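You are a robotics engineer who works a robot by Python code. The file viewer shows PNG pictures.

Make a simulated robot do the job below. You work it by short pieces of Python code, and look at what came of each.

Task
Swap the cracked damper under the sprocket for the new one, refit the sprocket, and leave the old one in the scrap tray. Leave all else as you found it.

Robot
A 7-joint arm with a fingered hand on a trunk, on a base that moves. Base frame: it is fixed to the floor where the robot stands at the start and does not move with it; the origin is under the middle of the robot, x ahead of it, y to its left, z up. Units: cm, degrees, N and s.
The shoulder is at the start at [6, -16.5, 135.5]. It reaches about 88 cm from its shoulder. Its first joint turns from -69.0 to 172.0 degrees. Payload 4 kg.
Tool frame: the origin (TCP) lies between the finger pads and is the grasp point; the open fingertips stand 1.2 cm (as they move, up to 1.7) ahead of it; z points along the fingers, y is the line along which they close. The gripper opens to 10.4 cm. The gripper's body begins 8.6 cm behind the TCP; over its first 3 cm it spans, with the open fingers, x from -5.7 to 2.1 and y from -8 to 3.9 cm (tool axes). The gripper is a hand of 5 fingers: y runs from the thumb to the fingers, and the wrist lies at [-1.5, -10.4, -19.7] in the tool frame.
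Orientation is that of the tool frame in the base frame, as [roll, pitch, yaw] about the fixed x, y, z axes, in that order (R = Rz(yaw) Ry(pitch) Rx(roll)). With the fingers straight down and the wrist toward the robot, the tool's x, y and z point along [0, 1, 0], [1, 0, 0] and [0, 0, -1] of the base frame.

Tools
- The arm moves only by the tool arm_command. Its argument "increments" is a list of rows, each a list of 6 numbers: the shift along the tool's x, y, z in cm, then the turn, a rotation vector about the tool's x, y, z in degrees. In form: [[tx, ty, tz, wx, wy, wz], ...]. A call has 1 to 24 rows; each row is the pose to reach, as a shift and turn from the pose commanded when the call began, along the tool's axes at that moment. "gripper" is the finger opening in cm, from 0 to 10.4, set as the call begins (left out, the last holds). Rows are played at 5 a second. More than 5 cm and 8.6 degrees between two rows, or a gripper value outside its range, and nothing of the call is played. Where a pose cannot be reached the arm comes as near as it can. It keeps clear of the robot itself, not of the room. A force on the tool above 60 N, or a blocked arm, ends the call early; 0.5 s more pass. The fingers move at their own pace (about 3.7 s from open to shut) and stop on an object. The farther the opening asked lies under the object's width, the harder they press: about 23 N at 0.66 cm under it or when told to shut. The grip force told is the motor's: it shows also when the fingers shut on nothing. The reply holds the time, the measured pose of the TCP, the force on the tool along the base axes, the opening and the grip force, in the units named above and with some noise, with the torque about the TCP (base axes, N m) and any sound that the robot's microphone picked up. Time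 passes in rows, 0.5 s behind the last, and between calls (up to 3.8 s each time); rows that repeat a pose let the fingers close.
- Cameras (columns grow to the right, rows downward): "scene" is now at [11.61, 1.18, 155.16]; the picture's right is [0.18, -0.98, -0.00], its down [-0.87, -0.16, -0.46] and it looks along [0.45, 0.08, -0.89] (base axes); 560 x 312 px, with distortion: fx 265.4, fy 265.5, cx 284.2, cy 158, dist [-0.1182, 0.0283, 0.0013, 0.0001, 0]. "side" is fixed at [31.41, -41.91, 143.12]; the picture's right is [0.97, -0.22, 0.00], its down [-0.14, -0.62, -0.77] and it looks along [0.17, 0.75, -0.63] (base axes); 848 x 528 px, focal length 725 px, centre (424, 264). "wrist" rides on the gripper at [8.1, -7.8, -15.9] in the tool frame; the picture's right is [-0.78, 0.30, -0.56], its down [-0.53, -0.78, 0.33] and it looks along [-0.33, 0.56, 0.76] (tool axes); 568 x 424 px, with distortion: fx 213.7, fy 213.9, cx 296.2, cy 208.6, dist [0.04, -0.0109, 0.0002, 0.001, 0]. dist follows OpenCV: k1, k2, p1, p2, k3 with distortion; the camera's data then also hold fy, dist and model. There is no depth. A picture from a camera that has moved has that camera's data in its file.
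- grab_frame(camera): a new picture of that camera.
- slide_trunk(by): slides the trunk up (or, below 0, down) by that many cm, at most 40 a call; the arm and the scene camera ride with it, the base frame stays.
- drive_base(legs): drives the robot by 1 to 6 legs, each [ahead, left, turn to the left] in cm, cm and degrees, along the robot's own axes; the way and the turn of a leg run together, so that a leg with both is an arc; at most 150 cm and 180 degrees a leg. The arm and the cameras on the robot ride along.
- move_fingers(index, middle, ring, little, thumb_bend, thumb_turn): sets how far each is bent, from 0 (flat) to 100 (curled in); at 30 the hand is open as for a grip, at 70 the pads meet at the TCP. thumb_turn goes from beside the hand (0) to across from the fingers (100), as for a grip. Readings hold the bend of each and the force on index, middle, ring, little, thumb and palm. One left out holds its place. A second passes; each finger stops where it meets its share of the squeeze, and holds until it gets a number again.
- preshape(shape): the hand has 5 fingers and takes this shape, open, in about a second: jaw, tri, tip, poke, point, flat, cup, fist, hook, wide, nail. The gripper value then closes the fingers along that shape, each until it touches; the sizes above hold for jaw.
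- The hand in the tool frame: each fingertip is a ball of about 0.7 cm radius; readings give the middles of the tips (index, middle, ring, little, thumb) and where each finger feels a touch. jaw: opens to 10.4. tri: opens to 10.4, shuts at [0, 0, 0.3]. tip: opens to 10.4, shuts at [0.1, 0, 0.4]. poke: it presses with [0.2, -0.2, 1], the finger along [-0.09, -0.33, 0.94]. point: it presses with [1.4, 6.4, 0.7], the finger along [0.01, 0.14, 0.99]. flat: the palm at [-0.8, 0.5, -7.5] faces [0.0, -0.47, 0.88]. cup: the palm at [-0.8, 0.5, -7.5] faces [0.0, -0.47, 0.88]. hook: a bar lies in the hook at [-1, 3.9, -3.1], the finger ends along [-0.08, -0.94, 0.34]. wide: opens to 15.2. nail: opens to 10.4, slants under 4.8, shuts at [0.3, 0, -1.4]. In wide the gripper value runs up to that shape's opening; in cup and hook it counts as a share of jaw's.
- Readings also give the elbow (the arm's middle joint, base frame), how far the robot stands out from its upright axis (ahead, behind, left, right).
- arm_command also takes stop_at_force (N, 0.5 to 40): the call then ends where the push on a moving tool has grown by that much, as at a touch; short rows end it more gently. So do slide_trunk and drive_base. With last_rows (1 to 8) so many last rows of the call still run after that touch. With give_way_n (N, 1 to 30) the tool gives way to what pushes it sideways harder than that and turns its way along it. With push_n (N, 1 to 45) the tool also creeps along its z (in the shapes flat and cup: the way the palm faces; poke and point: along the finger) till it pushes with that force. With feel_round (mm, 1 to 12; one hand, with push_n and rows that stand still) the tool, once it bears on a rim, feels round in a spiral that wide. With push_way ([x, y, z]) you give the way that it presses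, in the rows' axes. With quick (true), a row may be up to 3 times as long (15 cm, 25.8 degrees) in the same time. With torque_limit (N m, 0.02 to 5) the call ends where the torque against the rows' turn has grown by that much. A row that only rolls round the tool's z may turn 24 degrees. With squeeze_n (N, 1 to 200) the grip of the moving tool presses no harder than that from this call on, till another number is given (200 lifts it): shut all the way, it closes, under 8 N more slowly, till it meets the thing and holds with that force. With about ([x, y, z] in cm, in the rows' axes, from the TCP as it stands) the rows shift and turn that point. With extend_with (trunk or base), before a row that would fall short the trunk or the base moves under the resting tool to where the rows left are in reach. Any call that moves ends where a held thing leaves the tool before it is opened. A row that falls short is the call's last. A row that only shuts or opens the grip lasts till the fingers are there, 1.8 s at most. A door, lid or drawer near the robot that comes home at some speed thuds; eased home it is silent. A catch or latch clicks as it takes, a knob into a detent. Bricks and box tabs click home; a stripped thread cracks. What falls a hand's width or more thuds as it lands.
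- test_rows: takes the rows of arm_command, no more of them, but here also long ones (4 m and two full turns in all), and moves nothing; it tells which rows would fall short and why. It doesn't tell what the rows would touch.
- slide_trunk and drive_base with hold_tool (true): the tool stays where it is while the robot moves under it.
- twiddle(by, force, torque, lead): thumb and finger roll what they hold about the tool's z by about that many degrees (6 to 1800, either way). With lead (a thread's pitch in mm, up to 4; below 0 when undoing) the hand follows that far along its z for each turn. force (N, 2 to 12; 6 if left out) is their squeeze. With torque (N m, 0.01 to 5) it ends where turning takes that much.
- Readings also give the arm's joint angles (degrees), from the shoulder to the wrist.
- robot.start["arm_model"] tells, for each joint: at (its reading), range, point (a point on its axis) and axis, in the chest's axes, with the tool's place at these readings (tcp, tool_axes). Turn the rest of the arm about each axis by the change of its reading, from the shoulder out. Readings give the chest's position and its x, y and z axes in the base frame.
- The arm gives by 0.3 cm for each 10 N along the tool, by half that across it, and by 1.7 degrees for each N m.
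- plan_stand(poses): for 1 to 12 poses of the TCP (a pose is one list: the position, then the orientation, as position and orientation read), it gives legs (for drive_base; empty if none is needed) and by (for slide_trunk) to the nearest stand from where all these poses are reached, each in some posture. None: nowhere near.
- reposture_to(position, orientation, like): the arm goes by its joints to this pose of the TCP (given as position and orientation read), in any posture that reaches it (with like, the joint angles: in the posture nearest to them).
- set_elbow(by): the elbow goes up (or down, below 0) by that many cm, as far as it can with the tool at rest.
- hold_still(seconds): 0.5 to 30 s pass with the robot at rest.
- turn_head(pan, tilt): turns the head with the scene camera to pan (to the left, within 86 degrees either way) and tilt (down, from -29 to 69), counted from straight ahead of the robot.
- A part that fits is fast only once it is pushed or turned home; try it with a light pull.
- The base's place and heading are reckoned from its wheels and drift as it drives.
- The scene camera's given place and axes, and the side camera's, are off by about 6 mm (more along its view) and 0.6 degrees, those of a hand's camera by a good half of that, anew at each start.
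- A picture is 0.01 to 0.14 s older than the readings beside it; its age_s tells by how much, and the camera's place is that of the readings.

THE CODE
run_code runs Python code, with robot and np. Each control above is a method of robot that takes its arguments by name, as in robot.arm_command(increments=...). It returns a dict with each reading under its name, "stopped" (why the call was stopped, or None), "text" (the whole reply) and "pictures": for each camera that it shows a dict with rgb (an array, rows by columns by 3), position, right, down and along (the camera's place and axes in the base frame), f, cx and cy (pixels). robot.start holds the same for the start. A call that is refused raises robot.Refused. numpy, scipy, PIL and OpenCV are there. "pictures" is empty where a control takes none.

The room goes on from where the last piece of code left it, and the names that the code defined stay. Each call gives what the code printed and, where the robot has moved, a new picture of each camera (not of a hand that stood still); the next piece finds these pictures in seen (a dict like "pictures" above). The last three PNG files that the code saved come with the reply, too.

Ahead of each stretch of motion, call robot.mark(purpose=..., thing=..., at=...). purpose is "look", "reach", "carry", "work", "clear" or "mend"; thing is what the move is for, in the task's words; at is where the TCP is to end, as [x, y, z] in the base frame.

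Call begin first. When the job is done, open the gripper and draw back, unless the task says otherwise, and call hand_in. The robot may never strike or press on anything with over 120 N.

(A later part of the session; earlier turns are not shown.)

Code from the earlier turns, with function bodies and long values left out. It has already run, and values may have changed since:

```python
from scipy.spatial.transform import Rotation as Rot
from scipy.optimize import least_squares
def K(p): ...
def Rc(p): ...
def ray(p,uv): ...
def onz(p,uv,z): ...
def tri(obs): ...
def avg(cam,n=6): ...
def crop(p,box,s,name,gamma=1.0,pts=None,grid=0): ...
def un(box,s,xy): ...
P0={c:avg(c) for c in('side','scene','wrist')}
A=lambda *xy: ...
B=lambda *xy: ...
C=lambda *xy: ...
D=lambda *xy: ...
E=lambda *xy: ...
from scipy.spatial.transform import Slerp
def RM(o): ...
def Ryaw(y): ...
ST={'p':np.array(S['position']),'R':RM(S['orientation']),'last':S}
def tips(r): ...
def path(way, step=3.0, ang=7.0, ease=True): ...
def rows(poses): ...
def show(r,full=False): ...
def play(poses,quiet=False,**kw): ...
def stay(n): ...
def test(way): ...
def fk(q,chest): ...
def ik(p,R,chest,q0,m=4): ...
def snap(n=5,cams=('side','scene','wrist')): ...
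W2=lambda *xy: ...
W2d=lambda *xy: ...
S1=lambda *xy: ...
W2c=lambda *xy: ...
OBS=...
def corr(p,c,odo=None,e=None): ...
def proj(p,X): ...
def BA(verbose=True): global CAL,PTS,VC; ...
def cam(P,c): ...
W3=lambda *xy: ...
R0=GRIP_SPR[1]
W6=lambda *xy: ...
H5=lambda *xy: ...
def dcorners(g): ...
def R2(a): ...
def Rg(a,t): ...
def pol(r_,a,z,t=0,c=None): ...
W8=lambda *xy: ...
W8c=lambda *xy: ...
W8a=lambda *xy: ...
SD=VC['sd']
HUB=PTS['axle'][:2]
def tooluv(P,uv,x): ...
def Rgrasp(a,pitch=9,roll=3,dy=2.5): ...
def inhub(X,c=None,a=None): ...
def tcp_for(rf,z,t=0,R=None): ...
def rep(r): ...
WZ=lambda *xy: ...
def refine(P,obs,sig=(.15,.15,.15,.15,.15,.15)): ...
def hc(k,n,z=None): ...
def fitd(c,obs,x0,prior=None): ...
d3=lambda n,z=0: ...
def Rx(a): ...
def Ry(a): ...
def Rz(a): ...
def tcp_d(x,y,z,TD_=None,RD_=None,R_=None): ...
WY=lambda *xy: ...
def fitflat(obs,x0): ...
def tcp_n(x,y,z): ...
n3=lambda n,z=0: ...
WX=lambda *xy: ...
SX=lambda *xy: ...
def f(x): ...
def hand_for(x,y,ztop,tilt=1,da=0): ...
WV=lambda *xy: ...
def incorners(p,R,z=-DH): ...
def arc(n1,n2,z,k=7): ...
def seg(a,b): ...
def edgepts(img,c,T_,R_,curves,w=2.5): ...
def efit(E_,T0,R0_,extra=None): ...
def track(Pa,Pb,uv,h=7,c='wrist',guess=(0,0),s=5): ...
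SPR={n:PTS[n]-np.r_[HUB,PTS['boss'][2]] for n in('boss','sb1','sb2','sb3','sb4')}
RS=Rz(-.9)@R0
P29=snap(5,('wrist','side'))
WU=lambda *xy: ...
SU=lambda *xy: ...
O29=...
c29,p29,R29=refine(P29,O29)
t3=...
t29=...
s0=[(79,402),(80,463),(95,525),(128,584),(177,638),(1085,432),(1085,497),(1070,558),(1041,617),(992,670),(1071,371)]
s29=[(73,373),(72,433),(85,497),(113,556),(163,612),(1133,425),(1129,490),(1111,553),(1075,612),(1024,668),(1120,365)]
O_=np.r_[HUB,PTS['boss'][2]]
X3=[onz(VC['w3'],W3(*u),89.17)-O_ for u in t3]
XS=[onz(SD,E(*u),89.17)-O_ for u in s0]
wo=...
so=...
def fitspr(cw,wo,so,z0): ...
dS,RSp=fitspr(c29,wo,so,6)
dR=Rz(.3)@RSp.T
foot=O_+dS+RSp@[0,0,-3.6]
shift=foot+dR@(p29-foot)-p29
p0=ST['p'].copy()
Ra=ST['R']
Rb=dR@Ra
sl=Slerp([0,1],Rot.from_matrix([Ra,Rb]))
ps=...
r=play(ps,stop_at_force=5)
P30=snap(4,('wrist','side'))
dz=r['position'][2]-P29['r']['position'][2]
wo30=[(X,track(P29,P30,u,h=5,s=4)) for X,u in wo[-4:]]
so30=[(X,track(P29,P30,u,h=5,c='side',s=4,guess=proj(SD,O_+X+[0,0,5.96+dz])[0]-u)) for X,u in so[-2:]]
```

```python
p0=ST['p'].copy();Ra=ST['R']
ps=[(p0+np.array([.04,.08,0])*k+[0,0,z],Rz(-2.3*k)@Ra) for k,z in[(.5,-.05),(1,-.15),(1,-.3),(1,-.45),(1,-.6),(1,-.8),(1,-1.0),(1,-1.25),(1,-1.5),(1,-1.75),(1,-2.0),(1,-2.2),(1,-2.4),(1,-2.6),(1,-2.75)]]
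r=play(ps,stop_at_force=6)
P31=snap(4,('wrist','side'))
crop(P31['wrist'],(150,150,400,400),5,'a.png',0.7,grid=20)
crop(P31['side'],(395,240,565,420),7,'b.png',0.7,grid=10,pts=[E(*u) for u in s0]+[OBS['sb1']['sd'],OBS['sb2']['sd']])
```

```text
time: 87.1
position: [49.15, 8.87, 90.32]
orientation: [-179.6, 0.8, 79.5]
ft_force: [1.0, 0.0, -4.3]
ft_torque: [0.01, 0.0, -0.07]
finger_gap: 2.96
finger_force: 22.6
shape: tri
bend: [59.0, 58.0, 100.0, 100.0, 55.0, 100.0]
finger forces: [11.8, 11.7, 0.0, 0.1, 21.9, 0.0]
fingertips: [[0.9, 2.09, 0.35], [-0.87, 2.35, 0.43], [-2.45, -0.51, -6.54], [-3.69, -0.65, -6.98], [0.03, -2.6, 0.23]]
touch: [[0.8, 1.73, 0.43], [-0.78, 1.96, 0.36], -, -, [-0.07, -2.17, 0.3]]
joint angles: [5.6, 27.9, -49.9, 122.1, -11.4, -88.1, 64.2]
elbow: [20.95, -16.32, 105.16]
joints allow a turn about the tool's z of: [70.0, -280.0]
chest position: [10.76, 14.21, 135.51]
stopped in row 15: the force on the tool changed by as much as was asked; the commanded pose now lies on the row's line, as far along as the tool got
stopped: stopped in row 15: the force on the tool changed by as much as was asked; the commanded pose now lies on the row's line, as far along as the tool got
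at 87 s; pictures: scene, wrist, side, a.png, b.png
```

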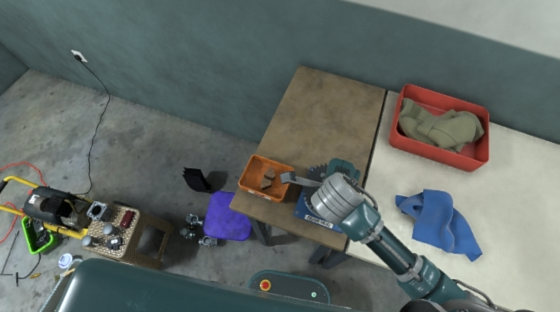

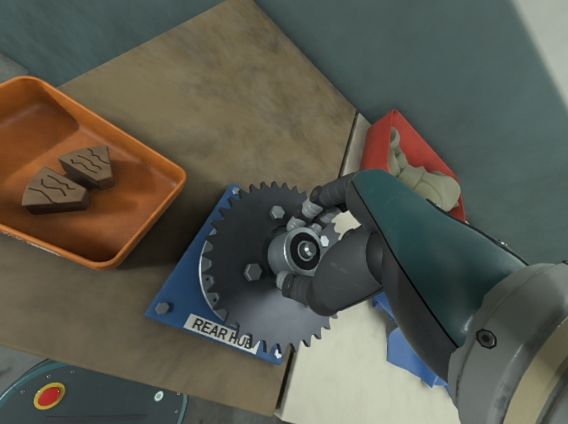

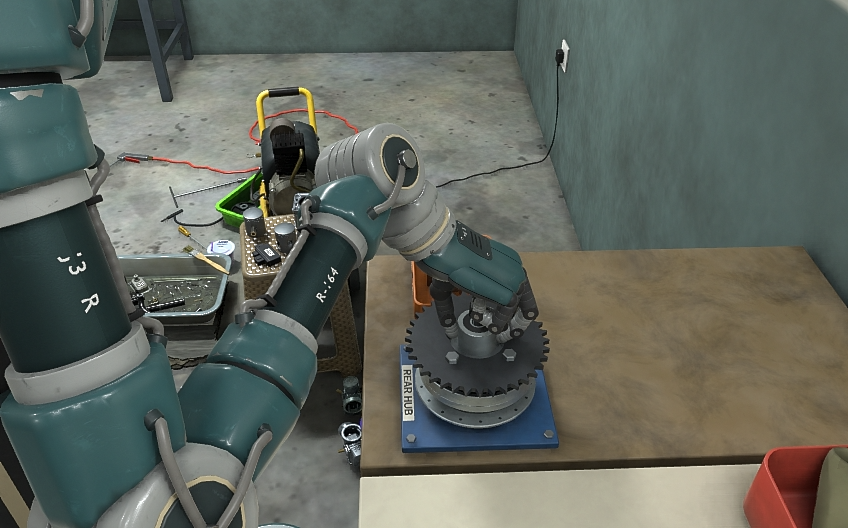

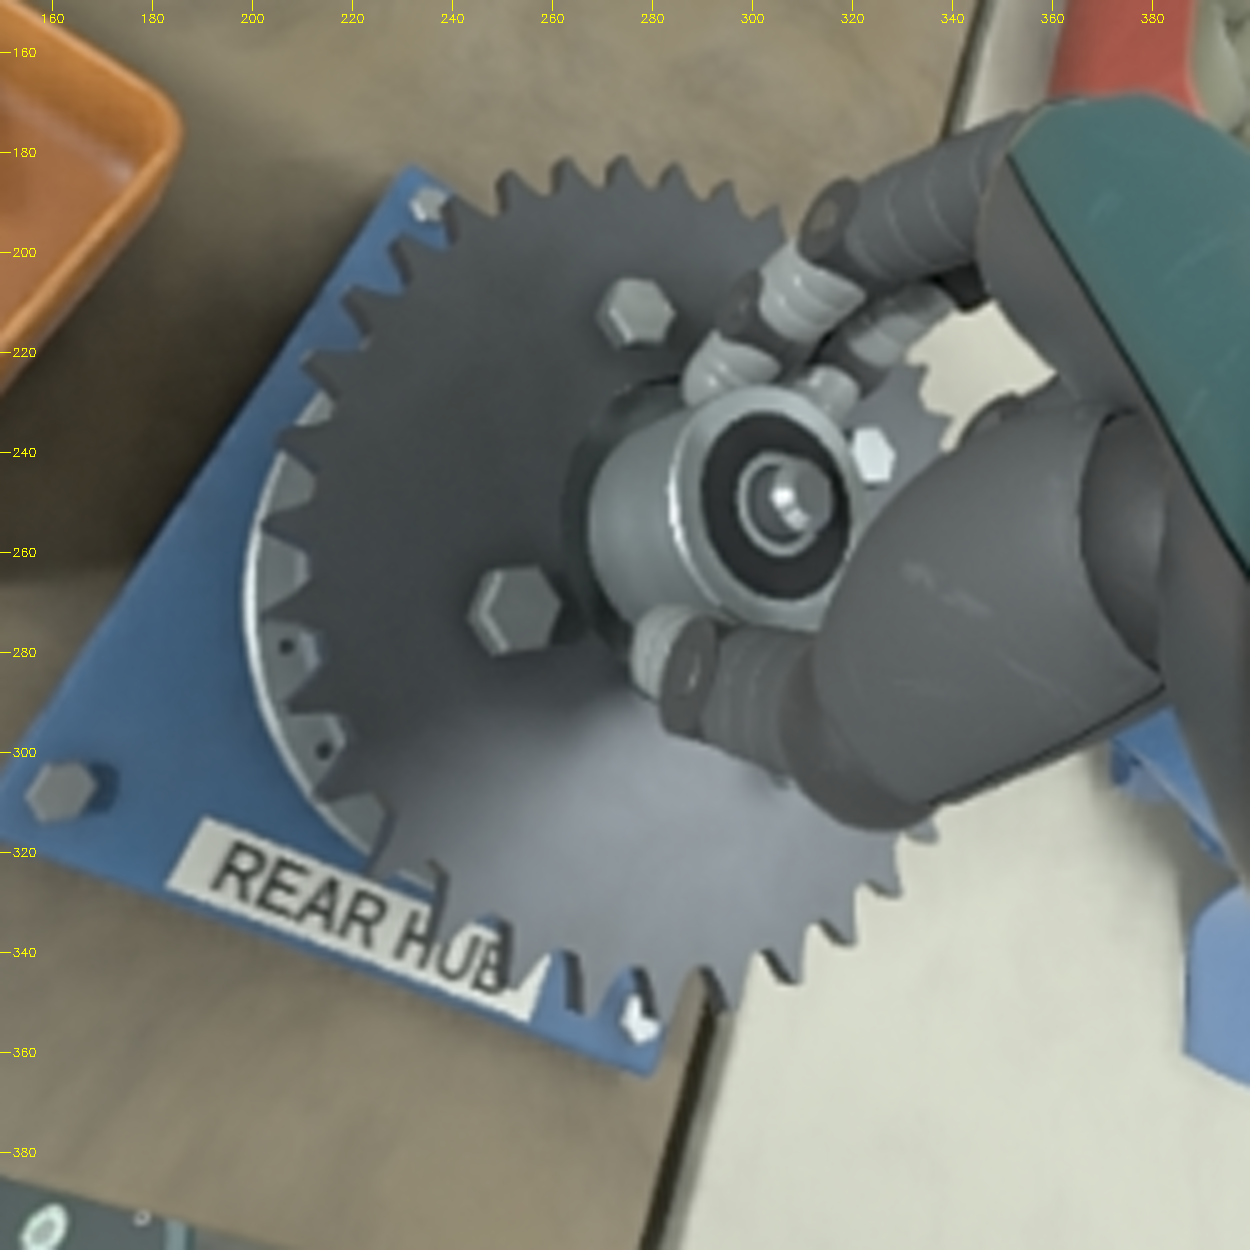

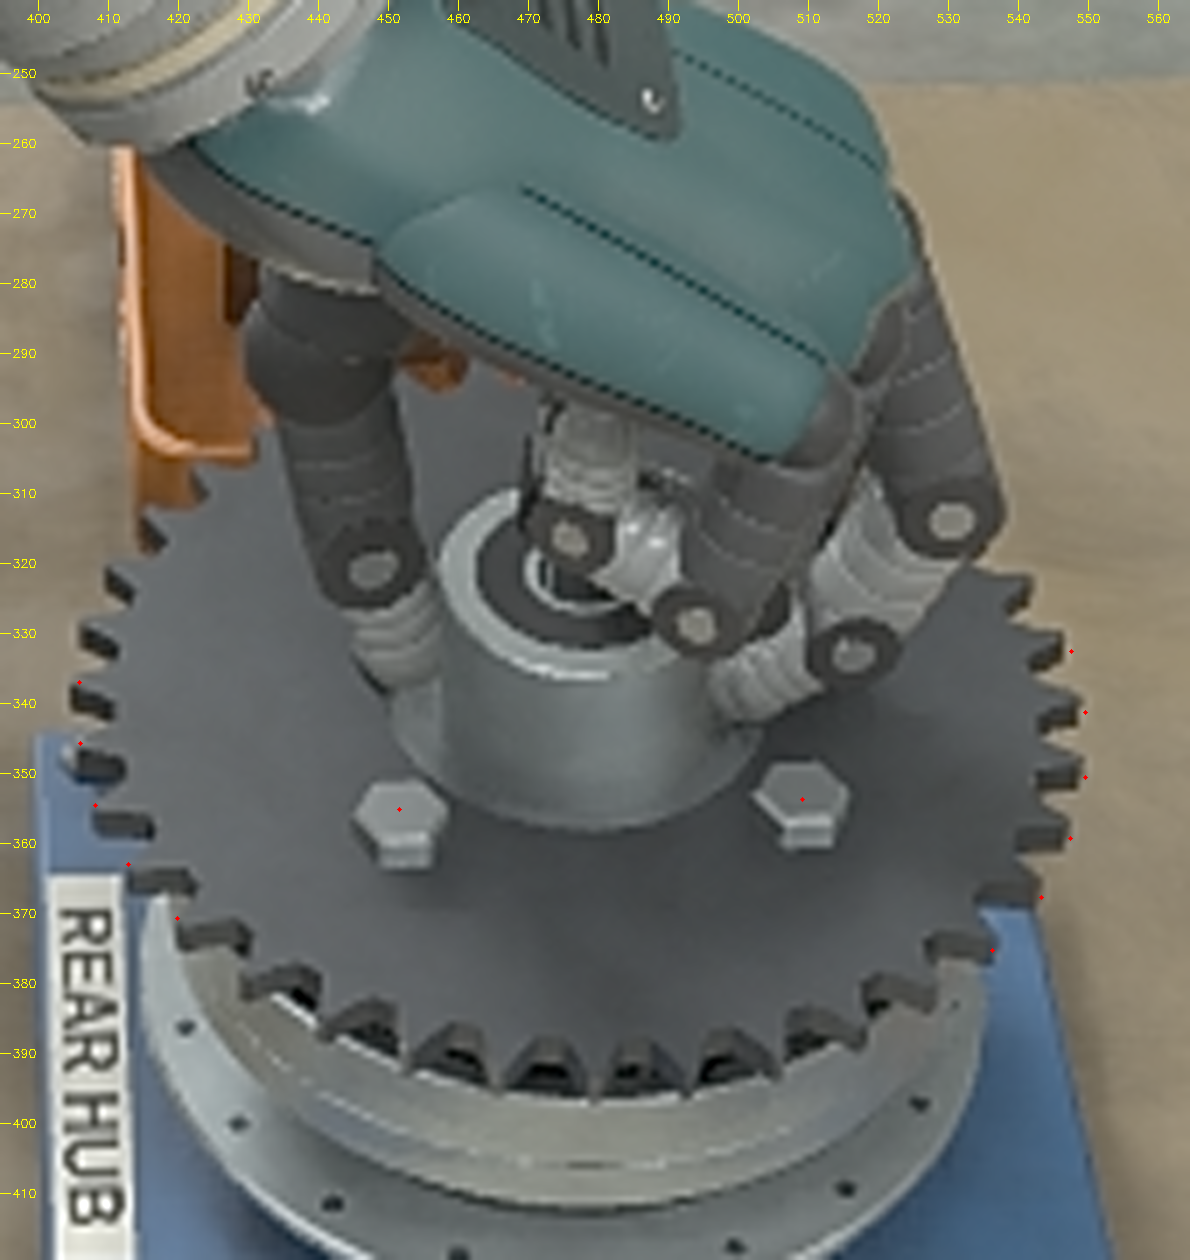

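```python
robot.mark(purpose='work',thing='sprocket',at=(ST['p']+[0,0,-.2]).tolist())
p0=ST['p'].copy();Rr=ST['R']
r=play([(p0+[0,-.03,z],Rr) for z in(-.12,-.25,-.25)],quiet=True);print(r['position'],r['ft_force'],r.get('mean force'),r['stopped'],[l for l in r['text'].split('\n') if 'sound' in l or 'hear' in l])
robot.mark(purpose='clear',thing='sprocket',at=[41,21,100])
r=play([(p0+[0,-.03,z],Rr) for z in(-.1,0,0,.05)],gripper=6.5,quiet=True);print(r['position'],r['finger_gap'],r['finger forces'])
ps=path([(p0+[0,0,4.5],Rr),([47,12,98.5],Ryaw(84)),([41,21,100],Ryaw(90))],step=2.5)
tt=robot.test_rows(increments=rows(ps))['text'];print(tt)
if r['finger_gap']>5.3 and tt.startswith('every'):
    r=play(ps)
    P32=snap(6)
    crop(P32['side'],(395,230,565,460),5.5,'a.png',0.7,grid=10,pts=[E(*u) for u in s0]+[OBS[n]['sd'] for n in('sb1','sb2','sb3','sb4','boss','axle')])
    crop(P32['scene'],(220,60,500,290),4.5,'b.png',0.8)
    print([track(P0,P32,OBS[n]['sd'],c='side',h=8)-OBS[n]['sd'] for n in('sb1','sb2','sb3','sb4','bNR','bFR')])
```

```text
[49.12, 8.89, 90.31] [0.8, -0.6, 2.5] None None []
[49.09, 8.87, 90.26] 6.69 [0.0, 1.4, 0.1, 0.0, 0.0, 0.0]
every row is in reach
fingertips at the last pose, as now bent (base frame): [[45.5, 21.9, 99.5], [44.9, 20.1, 99.4], [40.2, 18.5, 105.7], [40.1, 17.3, 106.4], [36.7, 21.0, 99.5]]
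time: 91.6
position: [40.96, 21.21, 99.97]
orientation: [179.7, -0.1, 89.8]
ft_force: [-0.4, -0.5, -0.6]
ft_torque: [0.01, 0.02, 0.01]
finger_gap: 6.64
finger_force: 0.1
shape: tri
bend: [45.0, 45.0, 95.0, 96.0, 44.0, 99.0]
finger forces: [0.0, 0.0, 0.0, 0.0, 0.0, 0.0]
fingertips: [[0.88, 4.04, 0.41], [-0.85, 4.03, 0.42], [-2.47, -0.71, -5.46], [-3.63, -0.92, -6.25], [-0.01, -4.05, 0.36]]
joint angles: [10.8, 10.9, -67.0, 132.7, -21.7, -110.8, 58.0]
elbow: [23.92, -6.38, 102.62]
joints allow a turn about the tool's z of: [30.0, -290.0]
chest position: [10.71, 14.4, 135.62]
stopped: None
[array([0.12, 0.25]), array([ 0., -1.]), array([-1.25, -1.  ]), array([-1.38,  0.38]), array([0.12, 0.  ]), array([-0.5,  0. ])]
at 92 s; pictures: scene, wrist, side, a.png, b.png
```

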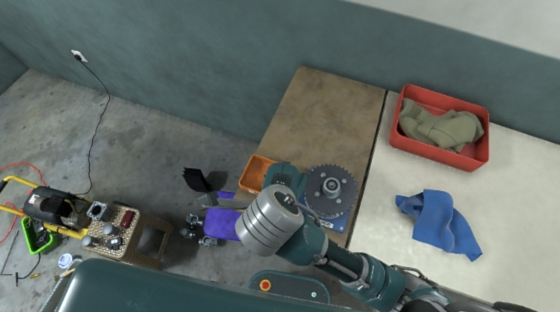

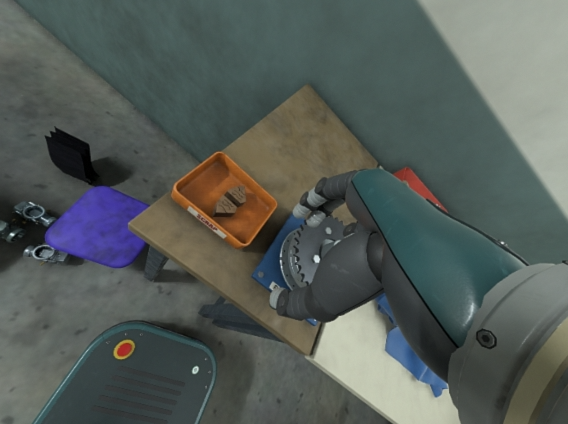

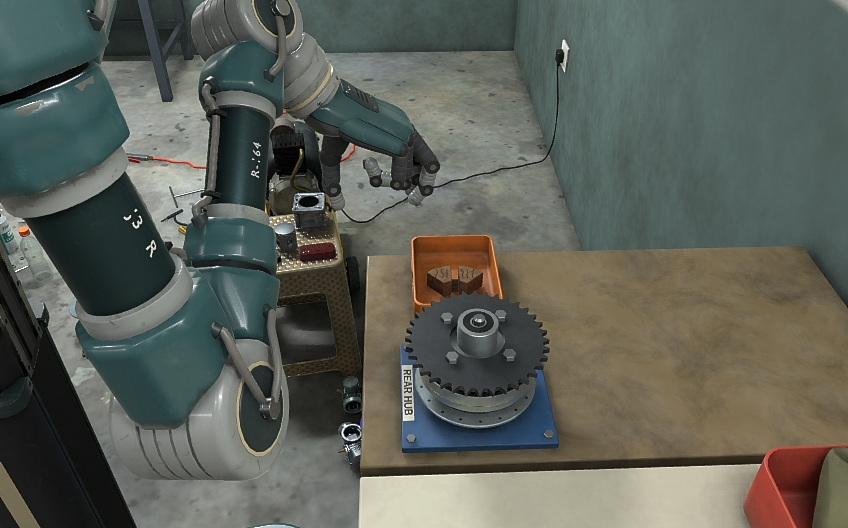

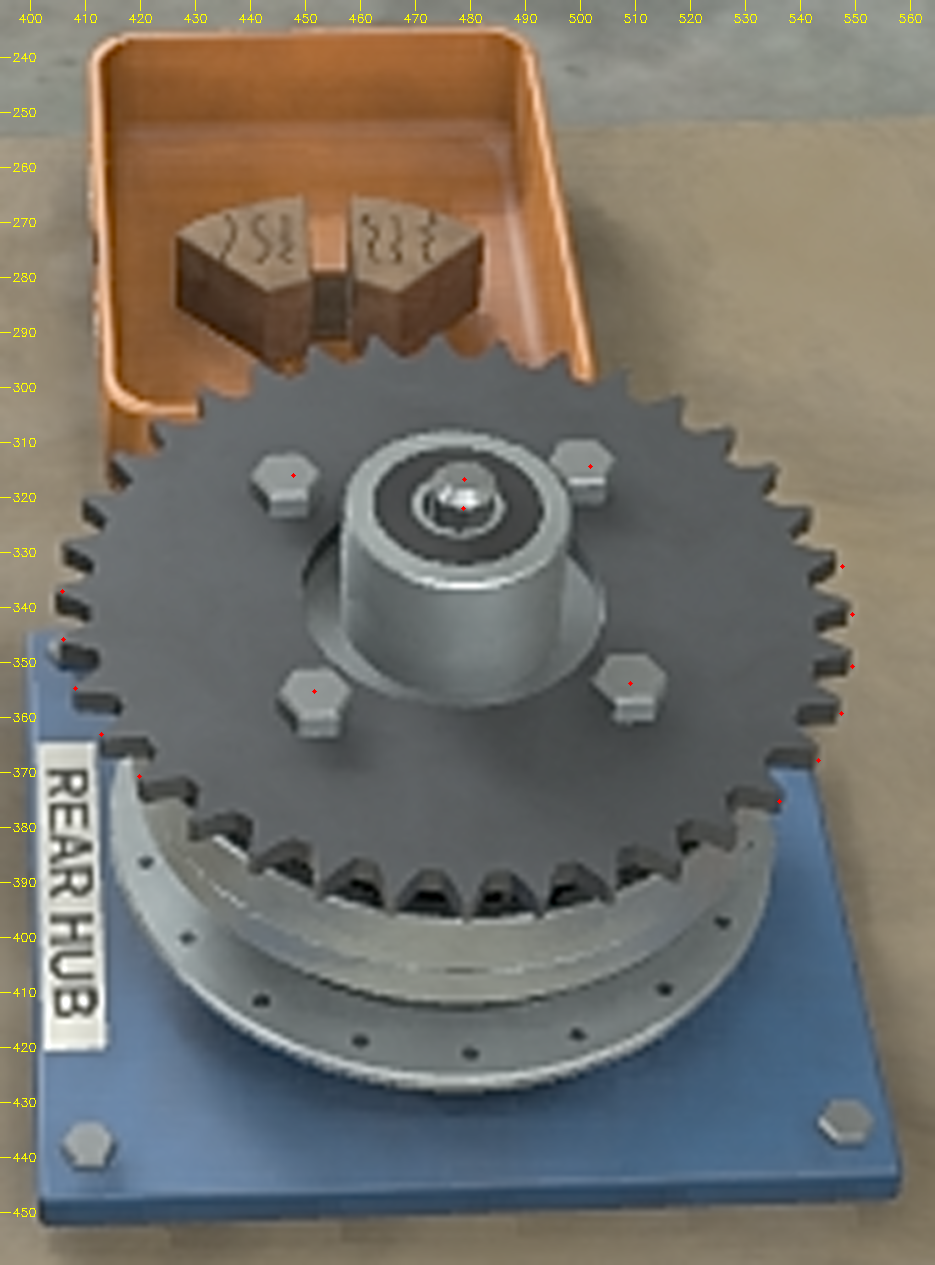

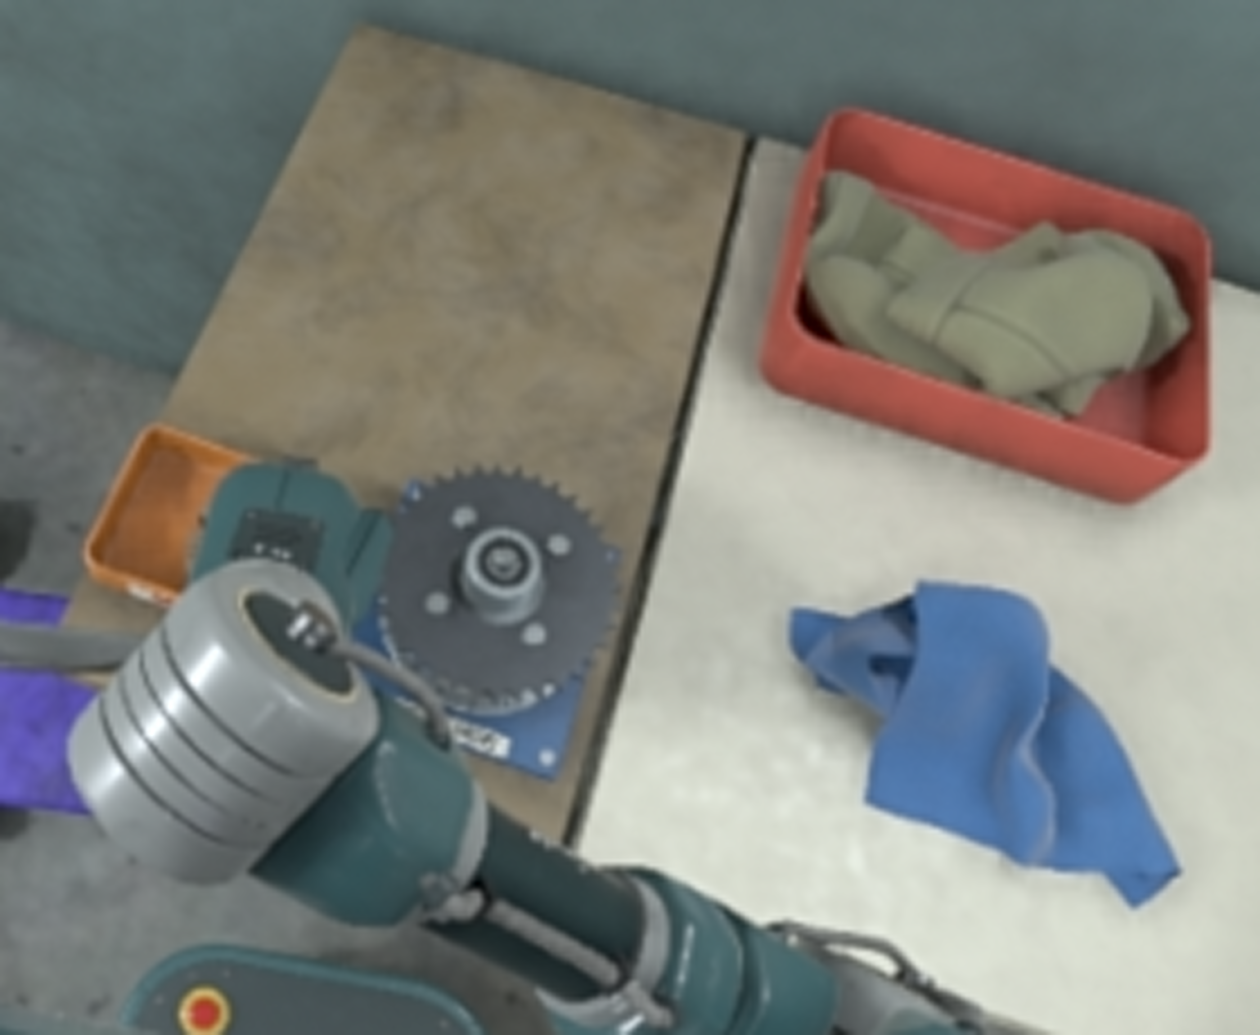

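Request:
hand_in()

```text
Handed in.
```

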